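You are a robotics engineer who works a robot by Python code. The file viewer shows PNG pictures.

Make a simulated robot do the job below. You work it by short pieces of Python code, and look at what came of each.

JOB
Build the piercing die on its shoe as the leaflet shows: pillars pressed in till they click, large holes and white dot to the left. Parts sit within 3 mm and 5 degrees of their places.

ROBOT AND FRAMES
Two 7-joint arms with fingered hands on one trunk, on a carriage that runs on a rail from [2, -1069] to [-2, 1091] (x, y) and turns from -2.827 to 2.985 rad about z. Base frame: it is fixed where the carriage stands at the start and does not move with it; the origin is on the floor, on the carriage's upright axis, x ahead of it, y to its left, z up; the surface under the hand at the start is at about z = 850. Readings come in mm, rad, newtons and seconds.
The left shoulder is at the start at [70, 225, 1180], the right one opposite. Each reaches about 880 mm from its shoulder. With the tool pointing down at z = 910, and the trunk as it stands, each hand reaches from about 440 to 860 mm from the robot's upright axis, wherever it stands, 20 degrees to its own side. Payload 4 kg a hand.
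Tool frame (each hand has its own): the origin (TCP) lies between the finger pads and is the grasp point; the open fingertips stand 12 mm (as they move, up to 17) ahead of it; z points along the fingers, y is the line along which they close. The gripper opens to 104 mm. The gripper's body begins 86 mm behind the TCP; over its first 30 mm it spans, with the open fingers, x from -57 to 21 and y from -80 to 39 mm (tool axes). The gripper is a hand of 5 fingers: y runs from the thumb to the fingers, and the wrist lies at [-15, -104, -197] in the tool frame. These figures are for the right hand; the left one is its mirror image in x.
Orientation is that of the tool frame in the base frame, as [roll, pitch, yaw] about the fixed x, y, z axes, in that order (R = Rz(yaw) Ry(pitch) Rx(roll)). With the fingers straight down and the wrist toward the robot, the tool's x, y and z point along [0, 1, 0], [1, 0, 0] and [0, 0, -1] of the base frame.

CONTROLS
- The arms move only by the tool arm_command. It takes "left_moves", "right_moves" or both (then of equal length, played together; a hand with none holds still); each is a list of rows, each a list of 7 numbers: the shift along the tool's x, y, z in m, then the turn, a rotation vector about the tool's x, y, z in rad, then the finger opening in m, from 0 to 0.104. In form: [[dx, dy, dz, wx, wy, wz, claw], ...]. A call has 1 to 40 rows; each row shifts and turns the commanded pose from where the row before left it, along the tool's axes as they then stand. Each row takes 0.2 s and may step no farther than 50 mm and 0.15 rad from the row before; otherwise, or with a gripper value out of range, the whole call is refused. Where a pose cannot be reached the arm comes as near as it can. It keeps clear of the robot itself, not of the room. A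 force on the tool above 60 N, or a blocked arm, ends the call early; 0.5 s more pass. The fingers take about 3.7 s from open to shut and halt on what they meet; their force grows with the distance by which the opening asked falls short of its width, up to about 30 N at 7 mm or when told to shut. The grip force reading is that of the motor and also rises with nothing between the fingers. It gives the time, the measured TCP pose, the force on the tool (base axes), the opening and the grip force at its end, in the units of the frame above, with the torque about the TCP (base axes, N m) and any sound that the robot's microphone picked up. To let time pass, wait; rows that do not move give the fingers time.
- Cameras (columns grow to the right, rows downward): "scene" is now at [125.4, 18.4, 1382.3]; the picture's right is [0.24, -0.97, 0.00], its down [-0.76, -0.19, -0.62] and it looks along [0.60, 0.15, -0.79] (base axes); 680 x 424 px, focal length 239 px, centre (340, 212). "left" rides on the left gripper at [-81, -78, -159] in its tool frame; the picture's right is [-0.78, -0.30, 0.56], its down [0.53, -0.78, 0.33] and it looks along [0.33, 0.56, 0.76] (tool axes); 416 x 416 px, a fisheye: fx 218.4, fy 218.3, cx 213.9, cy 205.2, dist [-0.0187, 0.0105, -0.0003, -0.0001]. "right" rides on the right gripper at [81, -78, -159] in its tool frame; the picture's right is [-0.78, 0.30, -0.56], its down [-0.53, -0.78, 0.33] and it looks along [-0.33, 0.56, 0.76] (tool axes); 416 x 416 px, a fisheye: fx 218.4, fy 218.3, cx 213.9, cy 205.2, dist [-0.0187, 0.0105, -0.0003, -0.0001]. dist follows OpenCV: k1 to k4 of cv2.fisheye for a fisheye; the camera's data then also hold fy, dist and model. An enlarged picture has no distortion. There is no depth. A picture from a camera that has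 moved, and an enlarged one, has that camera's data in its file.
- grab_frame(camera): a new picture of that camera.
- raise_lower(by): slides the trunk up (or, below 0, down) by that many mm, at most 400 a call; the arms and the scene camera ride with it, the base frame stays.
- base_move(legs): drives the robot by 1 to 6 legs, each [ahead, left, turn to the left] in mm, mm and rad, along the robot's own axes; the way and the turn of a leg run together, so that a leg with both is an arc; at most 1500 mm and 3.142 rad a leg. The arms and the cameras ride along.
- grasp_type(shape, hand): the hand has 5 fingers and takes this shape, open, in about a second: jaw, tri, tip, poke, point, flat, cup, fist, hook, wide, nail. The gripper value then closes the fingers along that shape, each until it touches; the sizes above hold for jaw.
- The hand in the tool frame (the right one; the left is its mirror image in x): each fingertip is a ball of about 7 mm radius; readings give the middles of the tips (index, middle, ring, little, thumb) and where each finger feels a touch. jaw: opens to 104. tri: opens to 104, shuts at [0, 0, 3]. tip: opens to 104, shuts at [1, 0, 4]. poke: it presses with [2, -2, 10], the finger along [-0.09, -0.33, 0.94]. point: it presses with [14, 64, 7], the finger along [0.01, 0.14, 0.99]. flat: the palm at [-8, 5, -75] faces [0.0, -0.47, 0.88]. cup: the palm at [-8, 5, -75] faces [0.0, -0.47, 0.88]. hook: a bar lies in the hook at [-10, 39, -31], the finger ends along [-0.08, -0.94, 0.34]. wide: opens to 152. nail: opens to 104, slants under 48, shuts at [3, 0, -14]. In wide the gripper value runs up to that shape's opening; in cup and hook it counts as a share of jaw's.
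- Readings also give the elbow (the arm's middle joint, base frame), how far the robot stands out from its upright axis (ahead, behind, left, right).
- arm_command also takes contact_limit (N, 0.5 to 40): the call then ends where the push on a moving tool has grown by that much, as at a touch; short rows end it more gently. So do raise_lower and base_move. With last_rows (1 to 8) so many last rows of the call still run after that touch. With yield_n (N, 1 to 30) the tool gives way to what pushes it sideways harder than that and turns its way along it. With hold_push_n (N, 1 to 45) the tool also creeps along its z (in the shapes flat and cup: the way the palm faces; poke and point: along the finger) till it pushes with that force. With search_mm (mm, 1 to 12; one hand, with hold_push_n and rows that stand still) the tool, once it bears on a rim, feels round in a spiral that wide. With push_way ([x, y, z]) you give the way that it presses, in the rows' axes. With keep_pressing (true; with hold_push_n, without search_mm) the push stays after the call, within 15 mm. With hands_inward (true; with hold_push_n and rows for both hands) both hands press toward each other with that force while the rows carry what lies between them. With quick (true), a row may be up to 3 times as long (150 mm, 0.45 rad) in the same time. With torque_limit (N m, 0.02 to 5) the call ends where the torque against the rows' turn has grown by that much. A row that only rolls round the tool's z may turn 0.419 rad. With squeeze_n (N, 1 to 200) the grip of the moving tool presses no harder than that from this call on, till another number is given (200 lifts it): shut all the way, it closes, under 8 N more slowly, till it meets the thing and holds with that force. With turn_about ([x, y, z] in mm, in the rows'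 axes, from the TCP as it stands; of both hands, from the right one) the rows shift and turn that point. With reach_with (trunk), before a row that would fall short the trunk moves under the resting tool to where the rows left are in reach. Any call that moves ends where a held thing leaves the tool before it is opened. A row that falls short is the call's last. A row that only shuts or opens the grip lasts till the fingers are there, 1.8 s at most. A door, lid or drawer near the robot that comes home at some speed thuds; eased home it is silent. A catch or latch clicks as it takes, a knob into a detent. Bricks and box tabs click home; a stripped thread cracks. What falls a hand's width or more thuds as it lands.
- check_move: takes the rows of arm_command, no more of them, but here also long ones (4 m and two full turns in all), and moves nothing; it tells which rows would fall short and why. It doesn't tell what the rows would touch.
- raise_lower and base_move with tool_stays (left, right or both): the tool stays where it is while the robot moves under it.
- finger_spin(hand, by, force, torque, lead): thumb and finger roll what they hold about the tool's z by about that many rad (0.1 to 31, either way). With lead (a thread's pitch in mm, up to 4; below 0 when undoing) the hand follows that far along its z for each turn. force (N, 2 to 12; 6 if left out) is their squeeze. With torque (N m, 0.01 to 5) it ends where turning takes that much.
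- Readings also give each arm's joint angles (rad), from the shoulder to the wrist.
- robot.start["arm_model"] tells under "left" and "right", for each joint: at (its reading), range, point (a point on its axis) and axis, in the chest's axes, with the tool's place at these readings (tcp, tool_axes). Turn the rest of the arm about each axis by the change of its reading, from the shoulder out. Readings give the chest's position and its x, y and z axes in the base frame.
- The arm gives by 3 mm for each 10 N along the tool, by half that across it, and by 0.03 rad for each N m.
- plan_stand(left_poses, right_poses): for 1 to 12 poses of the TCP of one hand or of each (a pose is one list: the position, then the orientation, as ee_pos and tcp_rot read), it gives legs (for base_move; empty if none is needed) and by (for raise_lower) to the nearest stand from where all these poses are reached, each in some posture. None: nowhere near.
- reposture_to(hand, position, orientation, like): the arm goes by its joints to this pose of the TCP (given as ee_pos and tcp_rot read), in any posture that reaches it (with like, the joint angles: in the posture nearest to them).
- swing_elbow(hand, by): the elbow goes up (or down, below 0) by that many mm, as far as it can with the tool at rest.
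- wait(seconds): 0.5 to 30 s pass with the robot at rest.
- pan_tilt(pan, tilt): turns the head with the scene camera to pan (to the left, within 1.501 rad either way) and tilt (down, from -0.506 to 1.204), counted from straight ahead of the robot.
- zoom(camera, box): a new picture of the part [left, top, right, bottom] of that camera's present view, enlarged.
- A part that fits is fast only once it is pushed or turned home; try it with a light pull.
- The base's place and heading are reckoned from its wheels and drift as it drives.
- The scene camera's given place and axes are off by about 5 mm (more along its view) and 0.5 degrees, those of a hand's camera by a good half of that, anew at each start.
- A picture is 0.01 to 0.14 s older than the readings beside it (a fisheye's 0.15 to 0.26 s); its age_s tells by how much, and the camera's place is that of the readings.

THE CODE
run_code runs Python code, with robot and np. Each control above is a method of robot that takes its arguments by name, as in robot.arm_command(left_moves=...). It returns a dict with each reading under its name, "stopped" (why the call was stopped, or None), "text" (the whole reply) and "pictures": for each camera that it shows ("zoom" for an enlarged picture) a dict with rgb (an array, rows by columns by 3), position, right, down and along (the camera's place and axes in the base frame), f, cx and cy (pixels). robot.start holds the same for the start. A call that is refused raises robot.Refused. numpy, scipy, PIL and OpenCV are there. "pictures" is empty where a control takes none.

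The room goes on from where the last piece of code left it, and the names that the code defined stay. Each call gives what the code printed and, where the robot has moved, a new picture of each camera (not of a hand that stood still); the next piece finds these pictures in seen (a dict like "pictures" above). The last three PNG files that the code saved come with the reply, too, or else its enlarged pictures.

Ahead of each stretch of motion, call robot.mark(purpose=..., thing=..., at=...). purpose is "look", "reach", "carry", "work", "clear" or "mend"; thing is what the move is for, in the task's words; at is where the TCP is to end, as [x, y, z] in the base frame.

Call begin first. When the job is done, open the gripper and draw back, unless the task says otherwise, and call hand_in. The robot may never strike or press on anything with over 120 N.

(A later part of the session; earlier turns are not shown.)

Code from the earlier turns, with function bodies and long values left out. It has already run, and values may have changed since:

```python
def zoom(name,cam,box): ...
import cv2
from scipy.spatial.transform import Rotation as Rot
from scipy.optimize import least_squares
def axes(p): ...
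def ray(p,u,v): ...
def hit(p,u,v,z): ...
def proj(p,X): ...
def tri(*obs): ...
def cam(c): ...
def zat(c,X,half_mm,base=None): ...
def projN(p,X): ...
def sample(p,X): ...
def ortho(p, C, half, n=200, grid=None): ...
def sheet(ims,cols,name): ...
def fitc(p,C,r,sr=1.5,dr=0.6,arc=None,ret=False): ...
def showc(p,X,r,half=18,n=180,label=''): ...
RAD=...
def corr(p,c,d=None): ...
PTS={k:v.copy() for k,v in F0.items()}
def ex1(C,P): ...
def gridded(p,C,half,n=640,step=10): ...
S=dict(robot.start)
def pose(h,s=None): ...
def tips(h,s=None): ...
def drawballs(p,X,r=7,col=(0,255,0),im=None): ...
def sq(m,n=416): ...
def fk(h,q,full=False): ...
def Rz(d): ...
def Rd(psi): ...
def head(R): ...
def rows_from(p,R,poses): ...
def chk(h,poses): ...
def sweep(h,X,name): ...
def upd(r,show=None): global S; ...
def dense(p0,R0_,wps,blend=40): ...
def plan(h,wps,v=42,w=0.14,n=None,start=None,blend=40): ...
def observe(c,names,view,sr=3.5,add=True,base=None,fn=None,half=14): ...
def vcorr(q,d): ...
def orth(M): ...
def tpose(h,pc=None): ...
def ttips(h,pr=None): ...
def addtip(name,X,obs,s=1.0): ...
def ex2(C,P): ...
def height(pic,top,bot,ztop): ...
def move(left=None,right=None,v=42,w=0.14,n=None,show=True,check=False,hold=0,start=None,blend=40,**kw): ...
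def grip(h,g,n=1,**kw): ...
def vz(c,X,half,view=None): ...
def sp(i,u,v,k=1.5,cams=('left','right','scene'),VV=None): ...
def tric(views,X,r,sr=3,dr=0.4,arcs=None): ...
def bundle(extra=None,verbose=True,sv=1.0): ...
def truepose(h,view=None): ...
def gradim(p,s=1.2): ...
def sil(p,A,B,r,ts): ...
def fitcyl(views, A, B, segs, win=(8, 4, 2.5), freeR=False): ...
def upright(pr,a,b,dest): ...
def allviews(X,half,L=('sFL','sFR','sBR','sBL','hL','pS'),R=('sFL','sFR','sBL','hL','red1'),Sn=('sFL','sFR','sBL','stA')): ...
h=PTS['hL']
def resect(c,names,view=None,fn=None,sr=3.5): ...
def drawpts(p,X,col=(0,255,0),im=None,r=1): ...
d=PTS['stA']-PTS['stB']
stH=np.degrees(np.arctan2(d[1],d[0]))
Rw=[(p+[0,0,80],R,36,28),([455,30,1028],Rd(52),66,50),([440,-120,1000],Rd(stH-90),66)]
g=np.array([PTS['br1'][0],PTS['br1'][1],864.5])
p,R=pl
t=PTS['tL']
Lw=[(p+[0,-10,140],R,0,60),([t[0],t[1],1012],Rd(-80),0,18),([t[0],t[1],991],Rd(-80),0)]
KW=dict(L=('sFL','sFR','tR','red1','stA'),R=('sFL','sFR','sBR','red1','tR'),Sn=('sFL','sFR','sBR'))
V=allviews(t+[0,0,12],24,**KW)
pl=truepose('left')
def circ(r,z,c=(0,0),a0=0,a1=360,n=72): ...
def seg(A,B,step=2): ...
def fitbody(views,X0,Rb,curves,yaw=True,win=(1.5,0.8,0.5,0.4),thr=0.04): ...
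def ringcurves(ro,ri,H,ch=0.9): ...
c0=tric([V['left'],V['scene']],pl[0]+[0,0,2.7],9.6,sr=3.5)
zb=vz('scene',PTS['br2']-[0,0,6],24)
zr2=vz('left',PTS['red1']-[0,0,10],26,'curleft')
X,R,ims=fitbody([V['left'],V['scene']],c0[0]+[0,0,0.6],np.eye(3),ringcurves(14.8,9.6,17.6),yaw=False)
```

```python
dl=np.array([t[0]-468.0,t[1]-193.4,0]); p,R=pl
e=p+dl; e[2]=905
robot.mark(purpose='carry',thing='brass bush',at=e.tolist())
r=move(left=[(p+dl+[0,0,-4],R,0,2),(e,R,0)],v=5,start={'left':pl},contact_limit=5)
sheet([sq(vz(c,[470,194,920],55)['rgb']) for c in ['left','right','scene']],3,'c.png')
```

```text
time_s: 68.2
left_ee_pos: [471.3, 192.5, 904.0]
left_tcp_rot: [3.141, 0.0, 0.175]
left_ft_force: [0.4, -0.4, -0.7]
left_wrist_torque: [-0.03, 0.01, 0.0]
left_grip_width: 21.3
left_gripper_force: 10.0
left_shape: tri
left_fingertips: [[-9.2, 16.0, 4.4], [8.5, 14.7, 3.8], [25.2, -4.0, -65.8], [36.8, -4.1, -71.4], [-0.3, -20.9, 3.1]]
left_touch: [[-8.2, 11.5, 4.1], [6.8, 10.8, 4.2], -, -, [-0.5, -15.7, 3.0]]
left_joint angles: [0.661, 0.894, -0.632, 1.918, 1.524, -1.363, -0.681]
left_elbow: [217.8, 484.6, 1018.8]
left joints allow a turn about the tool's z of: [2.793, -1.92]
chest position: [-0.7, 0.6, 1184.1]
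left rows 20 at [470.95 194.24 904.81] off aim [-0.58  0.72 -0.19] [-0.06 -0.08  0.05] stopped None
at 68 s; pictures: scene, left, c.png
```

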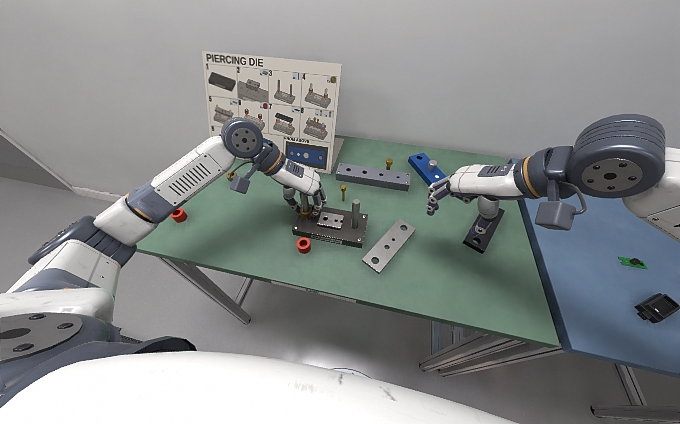

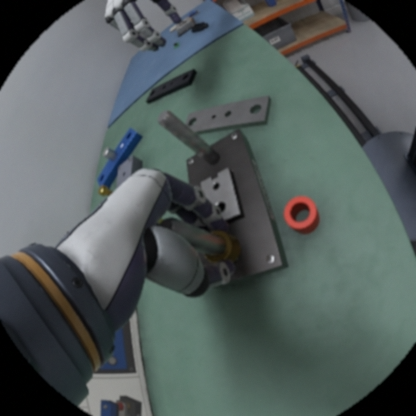

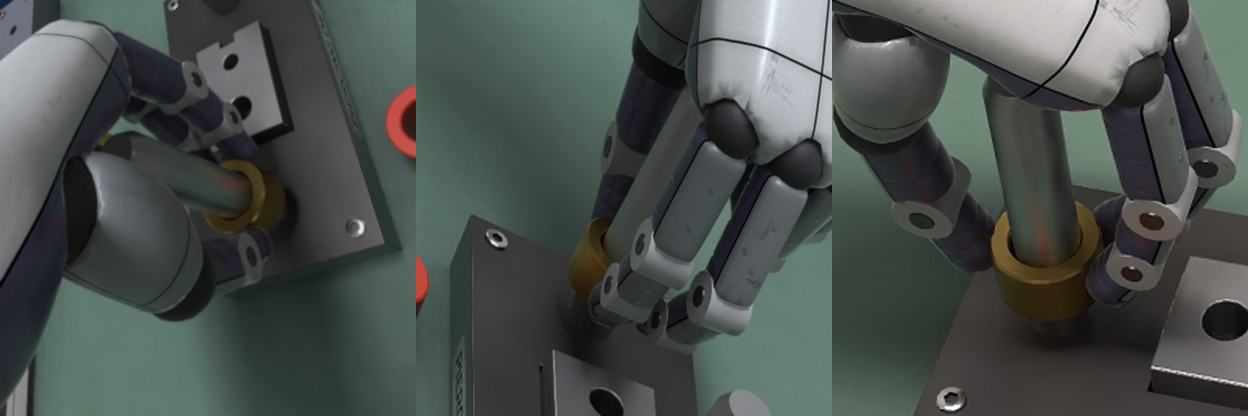

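```python
robot.mark(purpose='clear',thing='brass bush',at=[471,194,1000])
r=grip('left',42); assert S['left_grip_width']>38
p,R=tpose('left'); g=np.array([PTS['br2'][0],PTS['br2'][1],865.5])
Lw=[(p+[0,0,115],R,45,28),(g+[0,0,115],Rd(-50),45,70),(g,Rd(-50),45)]
move(left=Lw,check=True)
robot.mark(purpose='reach',thing='second brass bush',at=g.tolist())
r=move(left=Lw,hold=1)
resect('left',['sFL','sBL','tL','red1','br2'],fn='b.png',sr=5); pl=truepose('left'); print(pl[0],'bush in tool',pl[1].T@(PTS['br2']-pl[0]))
sheet([sq(vz('left',g,35)['rgb']),sq(vz('scene',g,35)['rgb']),sq(vz('scene',[470,194,890],35)['rgb'])],3,'c.png')
```

```text
time_s: 69.8
left_ee_pos: [471.3, 192.6, 904.4]
left_tcp_rot: [-3.141, 0.0, 0.175]
left_ft_force: [-0.1, -0.1, 0.5]
left_mean force: [0.09, -0.18, -0.3]
left_wrist_torque: [-0.02, 0.02, -0.03]
left_grip_width: 41.2
left_gripper_force: 0.0
left_shape: tri
left_fingertips: [[-9.3, 28.0, 4.2], [9.3, 29.6, 4.3], [25.1, -6.5, -56.5], [37.4, -6.9, -62.1], [-0.1, -29.7, 3.4]]
left_joint angles: [0.663, 0.894, -0.632, 1.918, 1.524, -1.363, -0.681]
left_elbow: [217.8, 484.6, 1018.8]
left joints allow a turn about the tool's z of: [2.793, -1.92]
chest position: [-0.8, 0.6, 1184.1]
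at [471.   194.27 905.23] -79.89
15 rows: ['every row is in reach']
time_s: 73.4
left_ee_pos: [581.5, 475.3, 864.4]
left_tcp_rot: [-3.14, 0.003, 0.692]
left_ft_force: [0.1, -0.2, 0.6]
left_wrist_torque: [-0.02, -0.03, 0.02]
left_grip_width: 43.3
left_gripper_force: 0.1
left_shape: tri
left_fingertips: [[-8.3, 30.2, 3.8], [9.3, 29.6, 4.3], [24.9, -6.6, -54.8], [37.4, -6.9, -62.1], [-0.1, -29.7, 3.4]]
left_joint angles: [0.721, 0.981, -0.476, 1.103, 1.593, -1.323, -1.075]
left_elbow: [216.0, 504.1, 1047.8]
left joints allow a turn about the tool's z of: [0.873, -3.84]
chest position: [-0.8, 0.5, 1184.4]
left rows 15 at [582.56 477.04 865.24] off aim [ 2.83 -0.46 -0.26] [-0.01  0.14 -0.32] stopped None
left sFL [ 2.21 -2.  ]; left sBL [ 2.48 -2.27]; left tL [-5.38 -5.38]; left red1 [ 2.   -2.77]; left br2 [ 2.29 -1.46]; 
left view offset [-2.26  1.25 -0.1 ] [ 0.08 -0.01 -0.02] res [0.15 0.05 0.12 0.03] dropped ['tL']
[580.33 478.46 865.15] bush in tool [-1.08  0.35 -2.36]
at 73 s; pictures: scene, left, b.png, c.png
```

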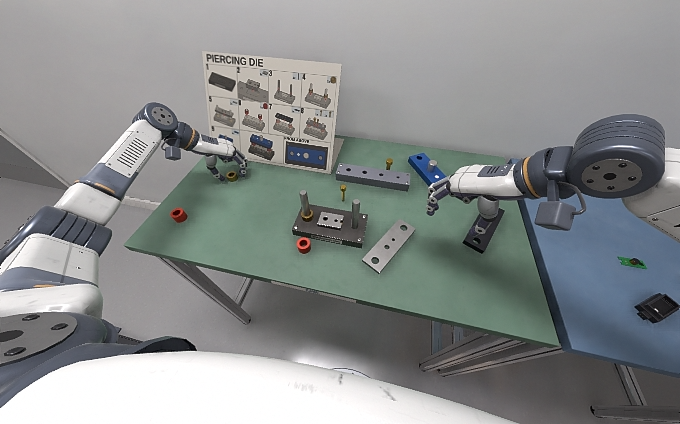

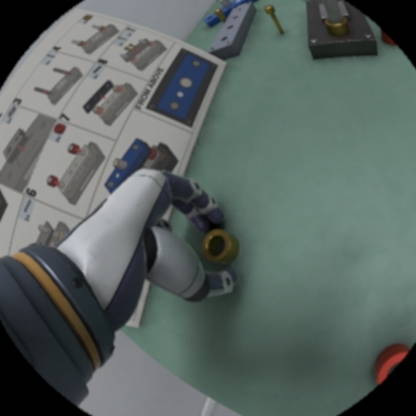

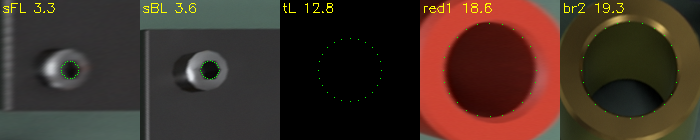

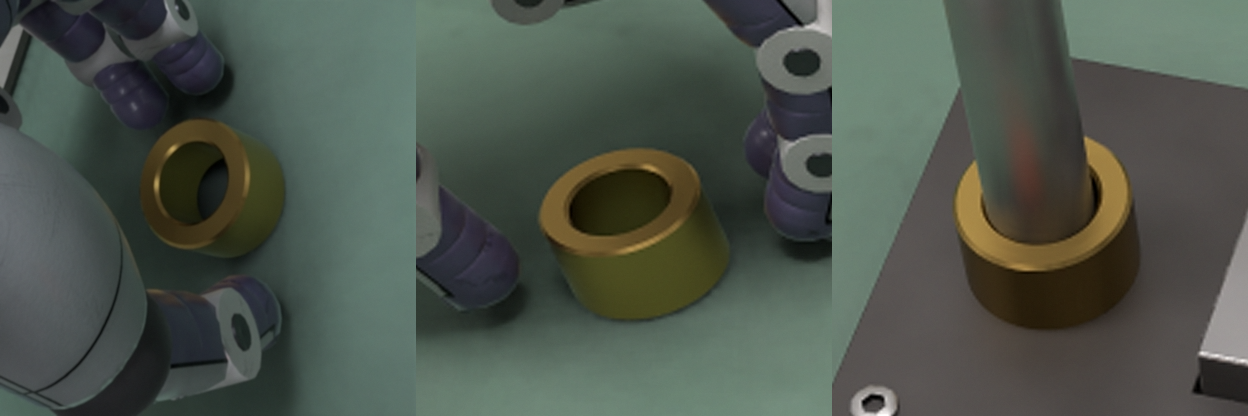

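```python
r=grip('left',0,squeeze_n=10)
assert S['left_gripper_force']>5
p,R=pl; t=PTS['tR']; o=np.array([1.6,-0.6,0])
Lw=[(p+[0,-10,150],R,0,70),([t[0]+o[0],t[1]+o[1],1014],Rd(-80),0,20),([t[0]+o[0],t[1]+o[1],991.5],Rd(-80),0)]
robot.mark(purpose='carry',thing='second brass bush',at=[t[0],t[1],905])
r=move(left=Lw,v=40,start={'left':pl},hold=2)
KW=dict(L=('sFL','sFR','stB','red1','stA'),R=None,Sn=('sFL','sFR','stA'))
V=allviews(t+[0,0,12],24,**KW)
pl=truepose('left'); print(pl[0])
c0=tric([V['left'],V['scene']],pl[0]+[-1,0,2.4],9.6,sr=3.5,dr=0.2); print(c0)
X,R,ims=fitbody([V['left'],V['scene']],c0[0]+[0,0,0.4],np.eye(3),ringcurves(14.8,9.6,17.2),yaw=False)
sheet([cv2.resize(sq(m),(624,624),interpolation=cv2.INTER_CUBIC) for m in ims],2,'c.png')
```

```text
time_s: 75.1
left_ee_pos: [581.6, 475.4, 864.6]
left_tcp_rot: [-3.141, 0.003, 0.693]
left_ft_force: [-0.2, 0.7, -0.1]
left_mean force: [-0.08, 0.08, 0.15]
left_wrist_torque: [-0.01, 0.01, 0.02]
left_grip_width: 19.5
left_gripper_force: 7.2
left_shape: tri
left_fingertips: [[-10.0, 15.1, 4.6], [9.0, 14.9, 3.7], [24.4, -7.9, -59.6], [35.6, -7.7, -65.9], [0.6, -21.1, 2.4]]
left_touch: [[-8.8, 11.3, 4.8], [4.8, 10.8, 2.2], -, -, [0.5, -15.7, 3.2]]
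left_joint angles: [0.723, 0.981, -0.476, 1.103, 1.593, -1.323, -1.075]
left_elbow: [216.0, 504.1, 1047.8]
left joints allow a turn about the tool's z of: [0.873, -3.84]
chest position: [-0.8, 0.6, 1184.4]
at [582.67 477.07 865.44] -50.29
time_s: 79.1
left_ee_pos: [472.5, 66.8, 991.9]
left_tcp_rot: [-3.14, -0.005, 0.182]
left_ft_force: [-0.4, -0.7, -0.6]
left_mean force: [-0.35, 0.34, -0.7]
left_wrist_torque: [-0.01, -0.02, -0.01]
left_grip_width: 19.0
left_gripper_force: 9.7
left_shape: tri
left_fingertips: [[-9.2, 15.5, 5.1], [8.6, 14.3, 4.0], [25.1, -5.4, -66.5], [36.8, -4.8, -70.9], [0.6, -21.1, 2.4]]
left_touch: [[-8.0, 11.8, 5.0], [4.6, 10.9, 4.0], -, -, [-0.5, -16.1, 3.1]]
left_joint angles: [0.962, 0.592, -0.764, 1.96, 1.407, -1.504, -0.283]
left_elbow: [314.5, 402.4, 1028.8]
left joints allow a turn about the tool's z of: [2.967, -2.967]
chest position: [-0.7, 0.4, 1183.7]
left rows 17 at [470.92  66.41 993.63] off aim [-0.91 -3.17  2.13] [ 0.06 -0.06  0.36] stopped None
left sFL [-1.39 -0.23]; left sFR [-1.31 -1.14]; left stB [-0.96 -1.65]; left red1 [-1.59 -0.43]; left stA [-1.52 -1.41]; 
left view offset [ 1.47  0.6  -1.56] [ 0.03 -0.04 -0.02] res [0.02 0.01 0.01 0.01 0.02] dropped []
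scene sFL [0.02 0.02]; scene sFR [-0.11  0.  ]; scene stA [0.02 0.  ]; 
scene view offset [ 0.01 -0.    0.  ] [-0. -0.  0.] res [0.03 0.07 0.04] dropped []
[472.48  67.05 992.11]
(array([469.66,  67.26, 995.11]), array([0.02, 0.02]), np.float64(9.6875))
body at [469.99  67.13 995.8 ] tilt (x,y) [ 0.92 -2.46] x-heading 0.02 inliers 150 / 170
at 79 s; pictures: scene, left, c.png
```

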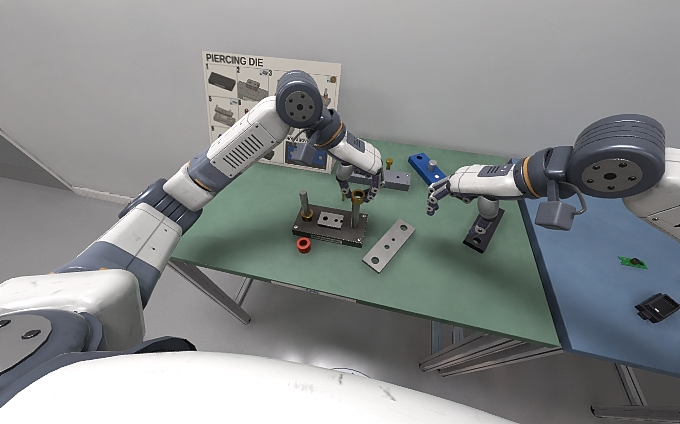

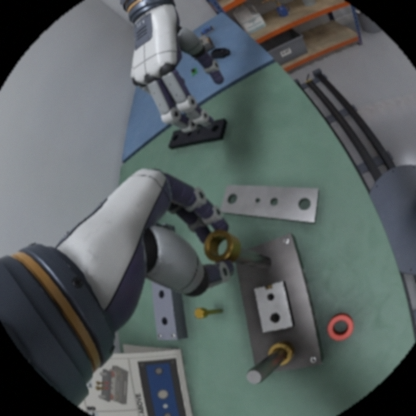

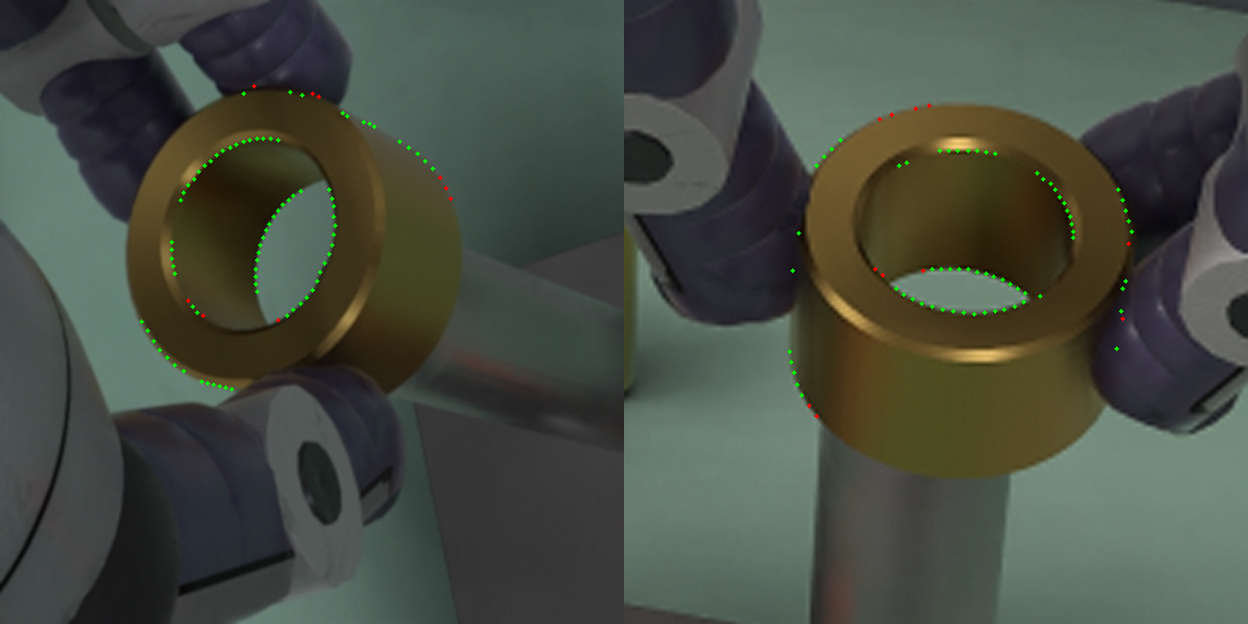

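```python
mid=X-8.6*R[:,2]; ax=np.array([0,np.radians(-2),1.])
p2,R2=upright(pl,mid,mid+ax,[t[0],t[1],982.5]); e=p2.copy(); e[2]=904
robot.mark(purpose='carry',thing='second brass bush',at=e.tolist())
r=move(left=[(p2,R2,0,2),(e,R2,0)],v=5,w=0.03,start={'left':pl},contact_limit=5)
sheet([sq(vz(c,[470,70,920],55)['rgb']) for c in ['left','right','scene']],3,'c.png')
```

```text
time_s: 83.7
left_ee_pos: [473.1, 69.6, 904.3]
left_tcp_rot: [3.11, 0.007, 0.182]
left_ft_force: [0.7, 0.2, -0.4]
left_wrist_torque: [-0.02, -0.02, 0.0]
left_grip_width: 18.4
left_gripper_force: 10.2
left_shape: tri
left_fingertips: [[-9.3, 17.9, 5.3], [8.6, 14.3, 4.0], [25.1, -5.4, -66.5], [36.8, -4.8, -70.9], [-0.1, -20.6, 3.3]]
left_touch: [[-8.1, 12.3, 5.5], [4.6, 10.5, 4.3], -, -, [-1.1, -15.5, 3.1]]
left_joint angles: [0.771, 0.632, -0.799, 1.927, 1.319, -1.337, -0.426]
left_elbow: [279.3, 415.8, 989.5]
left joints allow a turn about the tool's z of: [2.967, -1.745]
chest position: [-0.7, 0.6, 1183.7]
left rows 21 at [472.62  70.23 906.6 ] off aim [-0.25  0.34  2.6 ] [-0.01  0.21  0.08] stopped None
at 84 s; pictures: scene, left, c.png
```

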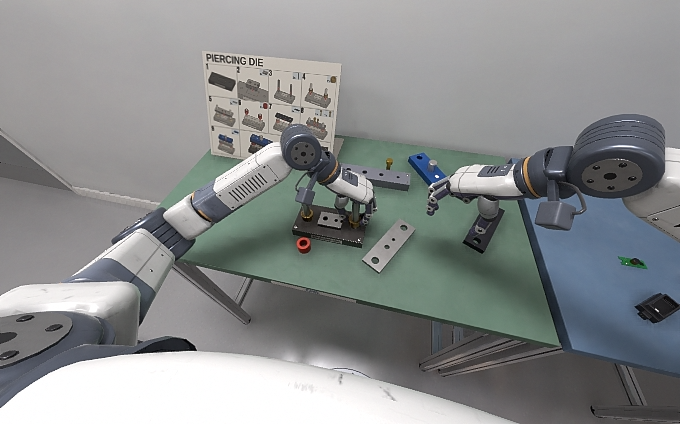

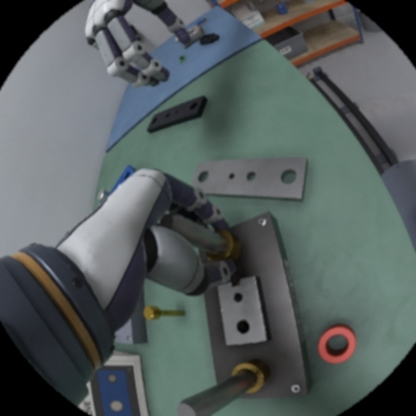

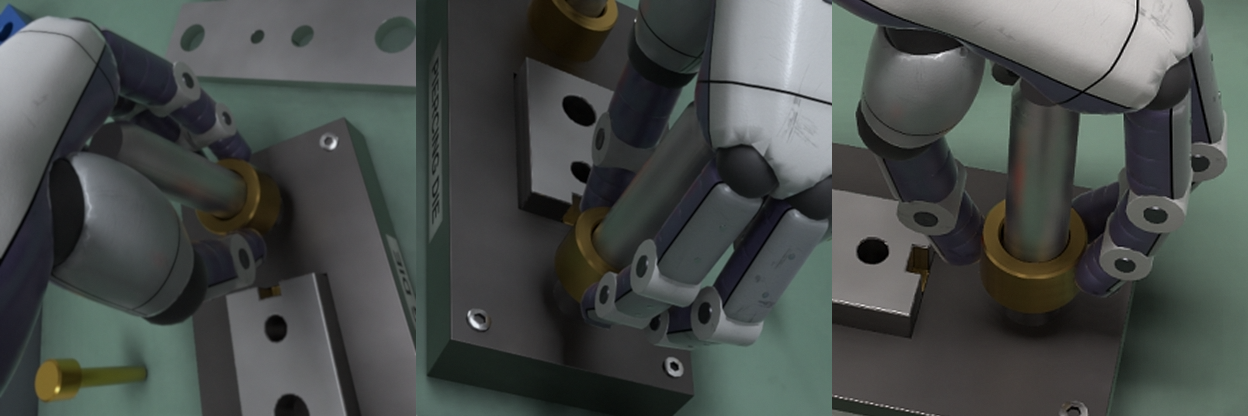

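```python
robot.mark(purpose='clear',thing='second brass bush',at=[425,410,1000])
r=grip('left',42); assert S['left_grip_width']>38
p,R=tpose('left'); resect('right',['sFL','sFR','red1','stA','stB']); pr=truepose('right')
Rg=Rd(stH-90); stC=(PTS['stA']+PTS['stB'])/2; g=stC+6*Rg[:,0]; g[2]=873
Lw=[(p+[0,0,115],R,46,25),([460,200,1022],Rd(-80),48,40),([425,410,1000],Rd(-80),48)]
Rw=[(g+[0,-10,50],Rg,66,30),(g,Rg,66)]
PL=move(left=Lw,right=Rw,start={'right':pr},check=True)
dm=min(np.linalg.norm((a[0]-b[0])[:2]) for a,b in zip(PL['left'],PL['right'])); print(dm); assert dm>135
robot.mark(purpose='reach',thing='stripper plate',at=[g[0],g[1],862])
r=move(left=Lw,right=Rw,start={'right':pr},hold=2)
resect('right',['sFL','sFR','red1','stA','tR','sBR'],fn='b.png',sr=5); pr=truepose('right'); print(pr[0],'plate in tool',pr[1].T@(stC-pr[0]),head(pr[1]))
sheet([sq(vz('right',g,55)['rgb']),sq(vz('scene',g,55)['rgb']),sq(vz('scene',[470,70,890],35)['rgb'])],3,'c.png')
```

```text
time_s: 85.1
left_ee_pos: [473.0, 69.6, 904.4]
left_tcp_rot: [3.11, 0.007, 0.182]
left_ft_force: [-0.9, 0.8, -0.3]
left_mean force: [0.13, -0.25, -0.33]
left_wrist_torque: [0.0, 0.01, -0.02]
left_grip_width: 43.0
left_gripper_force: 0.0
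left_shape: tri
left_fingertips: [[-9.5, 27.9, 4.0], [9.6, 28.3, 3.4], [24.7, -6.4, -56.0], [36.7, -7.9, -62.3], [0.4, -30.4, 2.6]]
left_joint angles: [0.771, 0.632, -0.799, 1.927, 1.319, -1.337, -0.426]
left_elbow: [279.3, 415.8, 989.5]
left joints allow a turn about the tool's z of: [2.967, -1.745]
chest position: [-0.8, 0.6, 1183.7]
at [472.65  70.19 906.73] -79.58
right sFL [0.46 1.24]; right sFR [0.36 0.8 ]; right red1 [0.38 1.26]; right stA [0.44 0.82]; right stB [0.5  0.74]; 
right view offset [-0.36 -0.34 -0.22] [-0.05 -0.   -0.01] res [0.02 0.09 0.06 0.06 0.01] dropped []
14 rows: ['every row is in reach']
171.82655527162677
time_s: 88.5
left_ee_pos: [427.6, 409.6, 996.3]
left_tcp_rot: [3.139, -0.006, 0.167]
left_ft_force: [0.3, 0.2, 0.5]
left_mean force: [-0.39, 0.25, 0.3]
left_wrist_torque: [0.02, -0.01, 0.05]
left_grip_width: 47.3
left_gripper_force: 0.1
left_shape: tri
left_fingertips: [[-9.0, 31.5, 3.9], [8.4, 31.3, 4.3], [24.7, -6.4, -56.0], [36.7, -7.9, -62.3], [-0.1, -32.2, 3.0]]
left_joint angles: [0.4, 1.412, -0.237, 1.738, 2.047, -1.497, -1.164]
left_elbow: [110.9, 559.5, 1133.3]
right_ee_pos: [446.8, -20.3, 872.8]
right_tcp_rot: [-3.14, 0.005, 2.644]
right_ft_force: [-0.1, 0.1, 0.2]
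right_mean force: [0.24, -0.16, 0.03]
right_wrist_torque: [0.02, -0.01, -0.02]
right_grip_width: 65.1
right_gripper_force: 0.0
right_shape: tri
right_fingertips: [[8.7, 40.6, 4.4], [-9.4, 40.2, 3.4], [-24.9, -6.6, -56.6], [-36.5, -7.7, -62.3], [-0.4, -40.6, 2.7]]
right_joint angles: [1.026, 0.675, -1.307, 2.068, 0.99, -1.061, 0.272]
right_elbow: [309.0, -422.7, 1044.0]
left joints allow a turn about the tool's z of: [2.094, -1.396]
right joints allow a turn about the tool's z of: [1.396, -3.316]
trunk travel left (down, up): [-677.0, 263.0]
robot x, y, heading: [-1.3, -3.7, -0.001]
stands out: [512.0, 228.0, 1311.0, 1289.0]
chest position: [-0.7, 0.6, 1184.2]
chest axes: [[1.0, 0.0, -0.0001], [0.0, 1.0, 0.0], [0.0001, 0.0, 1.0]]
head pan, tilt: [0.239, 0.902]
left rows 14 at [426.32 410.82 995.78] off aim [ 1.32  0.82 -4.22] [ 0.01 -0.36 -0.4 ] stopped None
right rows 14 at [446.62 -20.69 873.33] off aim [1.75 0.67 0.33] [-0.21 -0.13 -0.1 ] stopped None
right sFL [ 0.54 -0.13]; right sFR [0.29 0.25]; right red1 [0.67 0.21]; right stA [0.39 0.42]; right tR [-0.15 -0.25]; right sBR [-0.15  4.99]; 
right view offset [-0.48 -0.58  0.35] [-0.01 -0.02  0.07] res [0.04 0.04 0.08 0.02 0.01] dropped ['sBR']
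[446.15 -21.17 873.71] plate in tool [-4.92 -0.74 13.19] 61.52995381693274
at 89 s; pictures: scene, right, left, b.png, c.png
```

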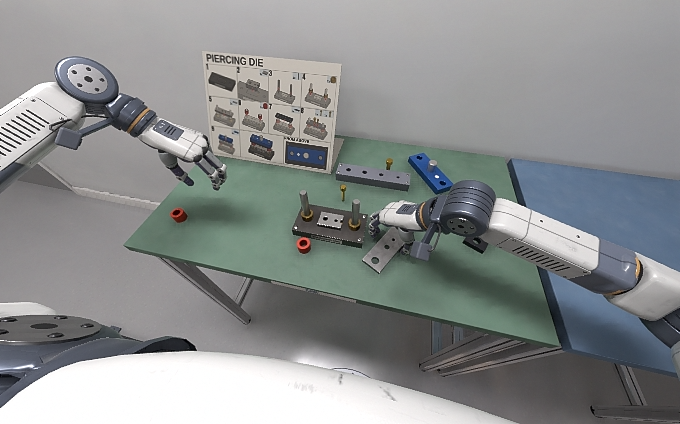

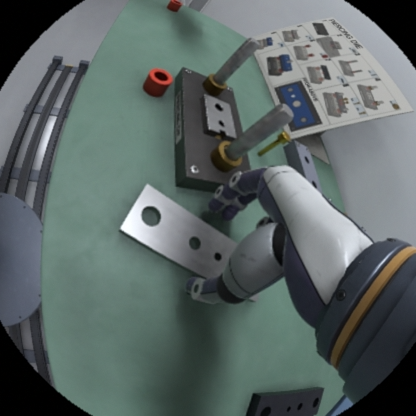

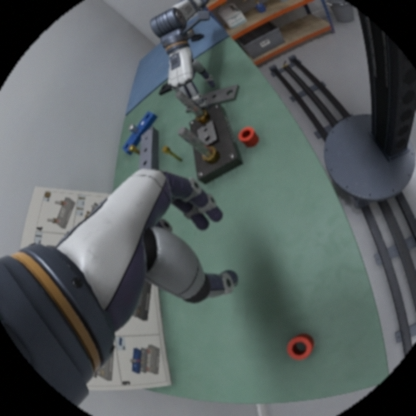

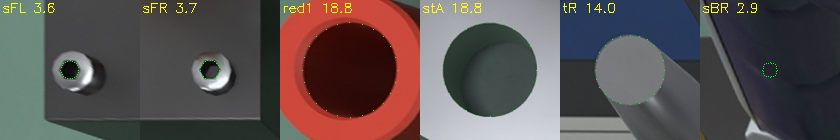

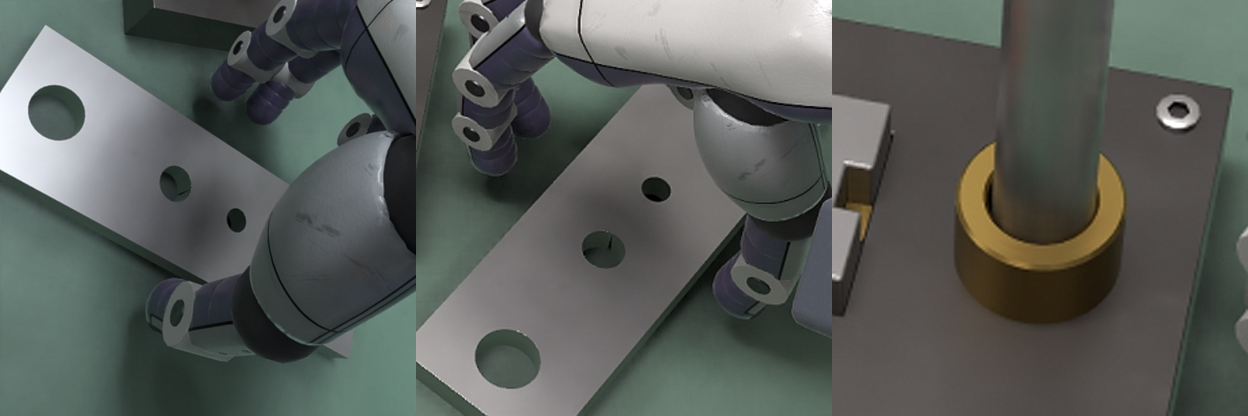

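```python
e=g.copy(); e[2]=859.5
robot.mark(purpose='reach',thing='stripper plate',at=[g[0],g[1],862])
r=move(right=[(e,Rg,62)],v=2.5,start={'right':pr},contact_limit=3)
resect('right',['sFL','sFR','red1','stA','tR'],sr=5); pr=truepose('right'); print(pr[0],'plate in tool',pr[1].T@(stC-pr[0]),head(pr[1]))
T=ttips('right',pr); print(T)
sheet([sq(vz('right',T[4],22)['rgb']),sq(vz('scene',T[4],22)['rgb']),sq(vz('scene',T[0],22)['rgb']),sq(vz('left',T[4],22)['rgb'])],4,'c.png')
```

```text
time_s: 90.7
right_ee_pos: [445.5, -21.3, 861.8]
right_tcp_rot: [3.138, -0.001, 2.644]
right_ft_force: [-0.5, 0.7, -0.5]
right_wrist_torque: [0.0, 0.02, -0.03]
right_grip_width: 61.2
right_gripper_force: 0.0
right_shape: tri
right_fingertips: [[8.5, 37.4, 3.9], [-9.0, 37.6, 3.7], [-24.7, -7.1, -54.1], [-36.9, -8.3, -62.0], [-0.7, -38.9, 3.1]]
right_joint angles: [1.0, 0.681, -1.314, 2.056, 0.97, -1.031, 0.262]
right_elbow: [303.8, -425.5, 1035.3]
right joints allow a turn about the tool's z of: [1.396, -3.316]
chest position: [-0.8, 0.5, 1184.1]
stopped in row 9 (right hand): the force on the tool changed by as much as was asked; the commanded pose now lies on the row's line, as far along as the tool got
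right rows 9 at [446.72 -20.17 861.64] off aim [1.85 1.19 2.14] [ 0.36 -0.13 -0.07] stopped stopped in row 9 (right hand): the force on the tool changed by as much as was asked; the commanded pose now lies on the row's line, as far along as the tool got
right sFL [1.5  2.25]; right sFR [1.21 1.48]; right red1 [1.39 2.19]; right stA [1.19 1.42]; right tR [1.69 1.81]; 
right view offset [-1.01 -1.17 -0.03] [-0.09  0.02  0.02] res [0.   0.05 0.08 0.05 0.05] dropped []
[445.64 -21.54 861.53] plate in tool [-5.24 -0.2   0.98] 61.513465353742184
[[456.02  15.4  857.82]
 [471.49   7.23 858.01]
 [463.86 -39.81 915.58]
 [473.99 -46.72 923.47]
 [427.71 -56.05 858.23]]
at 91 s; pictures: scene, right, c.png
```

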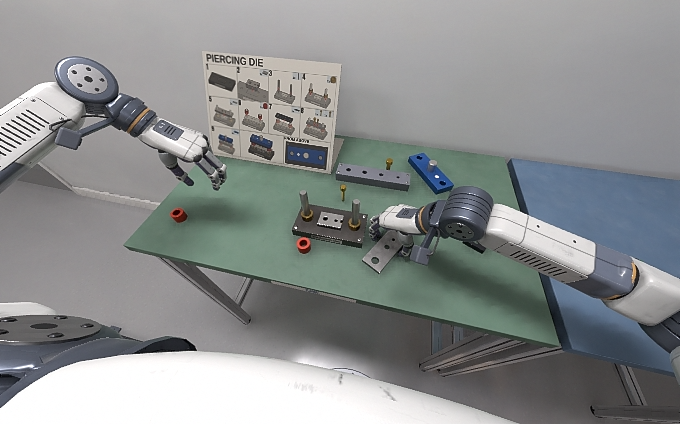

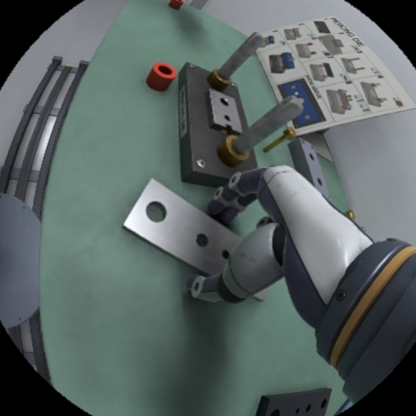

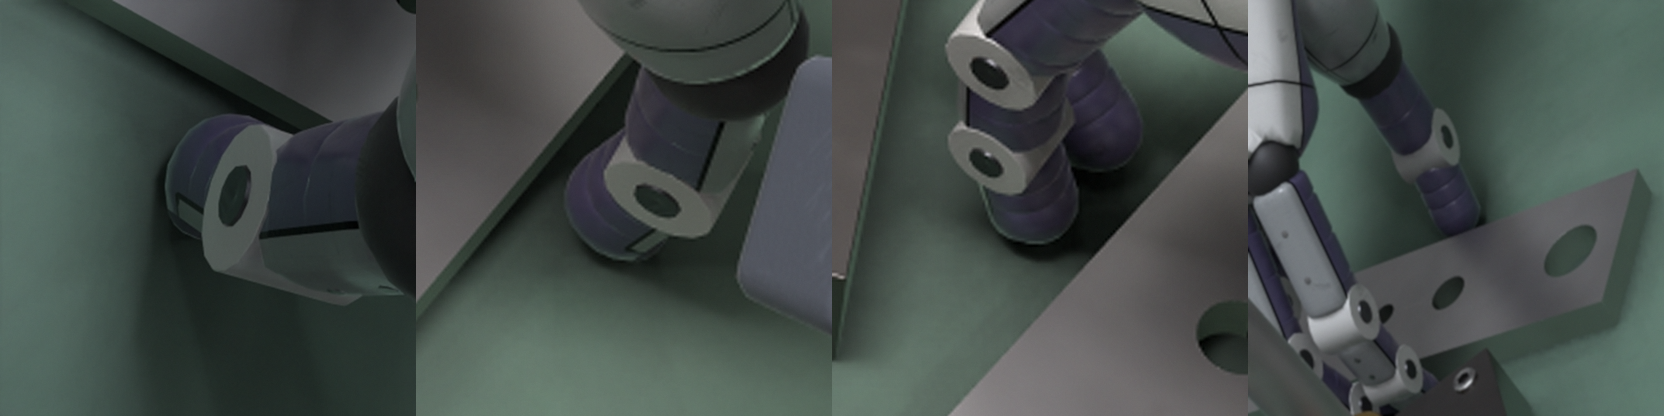

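```python
r=grip('right',0,n=2,squeeze_n=22)
T=ttips('right',pr); print(T)
sheet([sq(vz('right',g,55)['rgb']),sq(vz('scene',g,55)['rgb']),sq(vz('left',g,55)['rgb'])],3,'c.png')
```

```text
time_s: 92.5
right_ee_pos: [445.5, -21.1, 862.1]
right_tcp_rot: [3.14, -0.001, 2.644]
right_ft_force: [0.6, 1.0, 0.9]
right_mean force: [-0.2, 0.22, 0.72]
right_wrist_torque: [-0.02, 0.01, 0.01]
right_grip_width: 41.2
right_gripper_force: 22.2
right_shape: tri
right_fingertips: [[9.4, 27.5, 3.8], [-9.2, 27.2, 4.1], [-24.3, -6.7, -62.0], [-36.4, -8.3, -67.9], [0.1, -31.2, 2.2]]
right_touch: [[8.6, 24.1, 4.2], [-8.4, 24.7, 3.8], -, -, [-0.1, -26.2, 3.4]]
right_joint angles: [1.0, 0.679, -1.314, 2.056, 0.972, -1.033, 0.262]
right_elbow: [303.7, -421.2, 1037.3]
right joints allow a turn about the tool's z of: [1.396, -3.316]
chest position: [-0.9, 0.7, 1184.2]
at [446.75 -19.91 861.97] 61.48
[[450.5    7.13 857.87]
 [466.71  -2.01 857.56]
 [463.68 -39.31 923.48]
 [473.54 -46.51 929.37]
 [430.68 -48.91 859.17]]
at 92 s; pictures: scene, right, c.png
```

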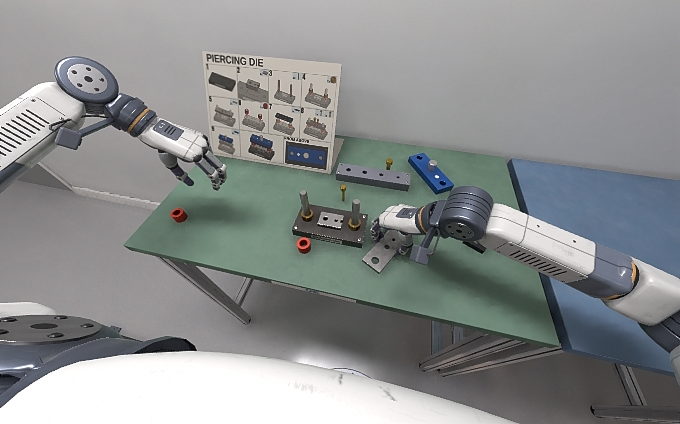

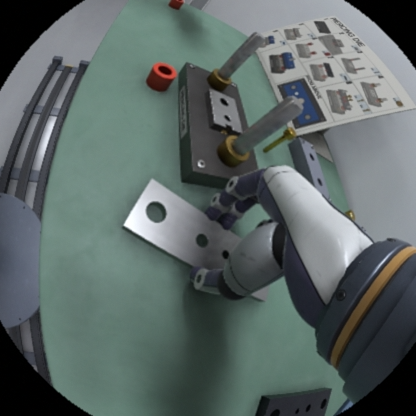

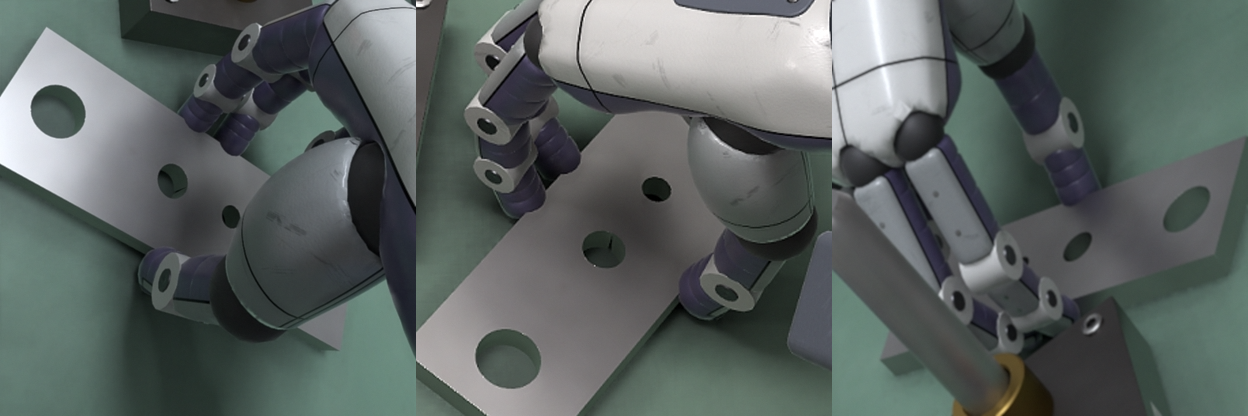

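```python
shC=(PTS['tL']+PTS['tR'])/2; d=PTS['tL']-PTS['tR']; shH=np.degrees(np.arctan2(d[1],d[0])); print(shC,shH)
robot.mark(purpose='carry',thing='stripper plate',at=[shC[0],shC[1]+5,904])
p,R=pr
r=move(right=[(p+[0,0,16],R,0)],v=8,start={'right':pr},hold=2)
def platecurves(H,holes=((62,9.4),(-62,9.4),(14,6.6),(-14,4.6)),L=80,W=24.8):
    def f(c):
        o=[circ(r,0,(x,0),n=48) for x,r in holes]
        for x,r in holes[:2]:
            a=np.degrees(np.arctan2(c[1],c[0]-x)); sh=H*np.hypot(c[0]-x,c[1])/c[2]
            if sh<1.8*r: da=np.degrees(np.arccos(sh/2/r))*0.8; o.append(circ(r,-H,(x,0),a+180-da,a+180+da,48))
        o+=[seg([-L,s*W,0],[L,s*W,0]) for s in (1,-1)]+[seg([s*L,-W,0],[s*L,W,0]) for s in (1,-1)]
        for s in (1,-1):
            if s*c[1]>W+20: o.append(seg([-L,s*W,-H],[L,s*W,-H]))
            if s*c[0]>L+20: o.append(seg([s*L,-W,-H],[s*L,W,-H]))
        return o
    return f
V=allviews(stC+[0,0,16],70,L=('sFL','sFR','sBL','red1','tL','red2'),R=('sFL','sFR','red1','tR','tL'),Sn=('sFL','sFR','tL'))
pr=truepose('right')
X,Rb,ims=fitbody(list(V.values()),stC+[0,0,13],Rz(stH),platecurves(9.8),win=(5,4,3,2,1,0.5))
print('in tool',pr[1].T@(X-pr[0]))
sheet([cv2.resize(sq(m),(624,624),interpolation=cv2.INTER_CUBIC) for m in ims],3,'c.png')
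```

```text
[470.03 132.2  971.62] 90.18710415215588
time_s: 94.0
right_ee_pos: [445.9, -21.2, 878.7]
right_tcp_rot: [3.14, -0.003, 2.644]
right_ft_force: [-0.3, 0.5, -4.4]
right_mean force: [0.06, -0.29, -5.32]
right_wrist_torque: [0.0, 0.01, 0.01]
right_grip_width: 40.3
right_gripper_force: 21.9
right_shape: tri
right_fingertips: [[9.4, 27.5, 3.8], [-9.2, 27.2, 4.1], [-24.9, -4.6, -64.6], [-36.6, -5.0, -70.4], [0.1, -31.2, 2.2]]
right_touch: [[9.0, 24.5, 5.1], [-9.2, 23.9, 3.5], -, -, [-0.2, -25.9, 3.1]]
right_joint angles: [1.025, 0.681, -1.297, 2.077, 1.0, -1.063, 0.272]
right_elbow: [311.6, -424.1, 1044.4]
right joints allow a turn about the tool's z of: [2.443, -3.316]
chest position: [-0.3, 0.6, 1184.2]
right rows 5 at [446.13 -20.76 877.79] off aim [0.49 0.79 0.26] [-0.01  0.09 -0.03] stopped None
left sFL [-0.43  0.86]; left sFR [-0.37  1.27]; left sBL [-0.62  0.88]; left red1 [-0.34  0.69]; left tL [-0.56  1.12]; left red2 [-0.64  0.21]; 
left view offset [ 0.24 -0.08  0.3 ] [-0.03 -0.05 -0.05] res [0.06 0.04 0.02 0.07 0.02 0.02] dropped []
right sFL [0.56 2.61]; right sFR [0.54 1.89]; right red1 [0.41 2.59]; right tR [1.69 2.98]; right tL [1.58 4.13]; 
right view offset [-0.03 -1.49 -0.82] [0.02 0.   0.02] res [0.02 0.03 0.05 0.05 0.03] dropped []
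scene sFL [-0.02  0.07]; scene sFR [-0.06  0.06]; scene tL [-0.06  0.04]; 
scene view offset [ 0.02 -0.04  0.01] [-0. -0. -0.] res [0.02 0.01 0.01] dropped []
body at [450.68 -25.03 874.91] tilt (x,y) [ 2.56 -0.89] x-heading 151.92 inliers 447 / 746
in tool [-5.41 -0.33  2.05]
at 94 s; pictures: scene, right, c.png
```

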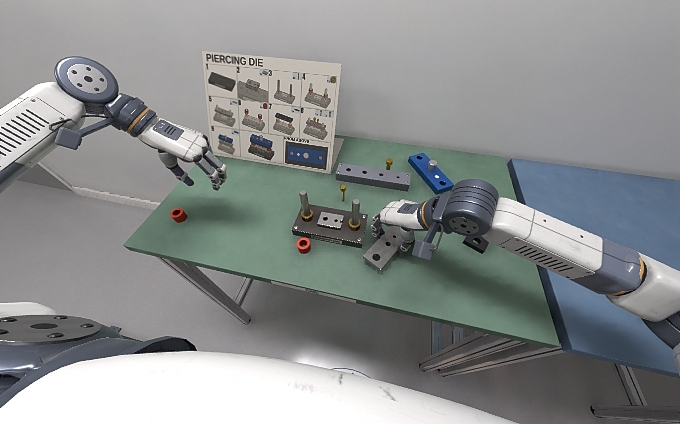

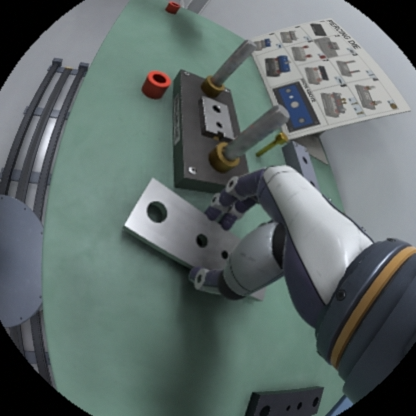

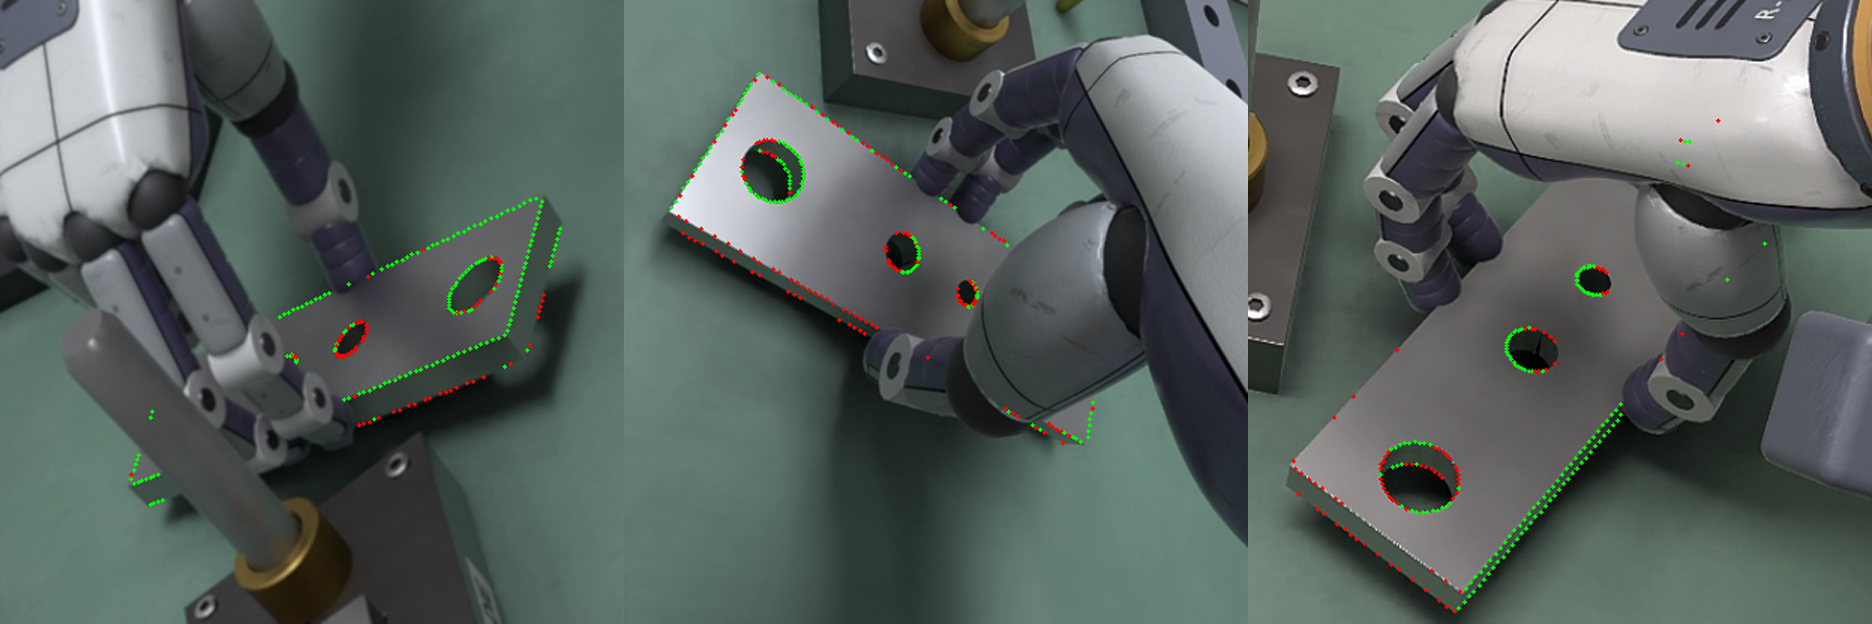

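```python
r=upd(robot.wait(seconds=1.0),'right')
V=allviews(stC+[0,0,16],70,L=('sFL','sFR','sBL','red1','tL','red2'),R=('sFL','sFR','red1','tR','tL'),Sn=('sFL','sFR','tL'))
pr=truepose('right')
X,Rb,ims=fitbody(list(V.values()),X,Rb,platecurves(9.8),win=(3,2,1,0.5))
print('in tool',pr[1].T@(X-pr[0]))
sheet([cv2.resize(sq(m),(624,624),interpolation=cv2.INTER_CUBIC) for m in ims],3,'c.png')
```

```text
time_s: 95.0
right_ee_pos: [445.9, -21.0, 878.6]
right_tcp_rot: [3.14, -0.003, 2.644]
right_ft_force: [-0.5, 0.9, -5.3]
right_mean force: [0.3, 0.16, -5.41]
right_wrist_torque: [0.05, 0.03, 0.01]
right_grip_width: 40.3
right_gripper_force: 22.2
right_shape: tri
right_fingertips: [[9.4, 27.5, 3.8], [-9.2, 27.2, 4.1], [-24.9, -4.6, -64.6], [-36.6, -5.0, -70.4], [0.1, -31.2, 2.2]]
right_touch: [[8.9, 24.0, 3.9], [-9.1, 24.1, 3.5], -, -, [0.4, -26.4, 3.1]]
right_joint angles: [1.025, 0.681, -1.297, 2.077, 1.0, -1.063, 0.272]
right_elbow: [311.6, -424.1, 1044.4]
chest position: [-0.3, 0.6, 1184.2]
left sFL [-0.43  0.84]; left sFR [-0.32  1.14]; left sBL [-0.6   0.84]; left red1 [-0.34  0.68]; left tL [-0.52  1.06]; left red2 [-0.62  0.21]; 
left view offset [ 0.24 -0.15  0.32] [-0.02 -0.04 -0.05] res [0.06 0.02 0.03 0.06 0.02 0.01] dropped []
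right sFL [0.97 0.84]; right sFR [0.9  0.82]; right red1 [0.99 0.98]; right tR [1.05 0.97]; right tL [0.99 0.94]; 
right view offset [-0.79 -0.87 -0.08] [0.01 0.01 0.03] res [0.02 0.02 0.06 0.02 0.03] dropped []
scene sFL [-0.02  0.02]; scene sFR [-0.06  0.04]; scene tL [-0.06  0.  ]; 
scene view offset [ 0.01 -0.02  0.03] [-0. -0.  0.] res [0.02 0.02 0.01] dropped []
body at [449.96 -24.55 875.44] tilt (x,y) [ 2.54 -0.95] x-heading 151.99 inliers 555 / 800
in tool [-5.69 -0.51  2.25]
at 95 s; pictures: scene, c.png
```

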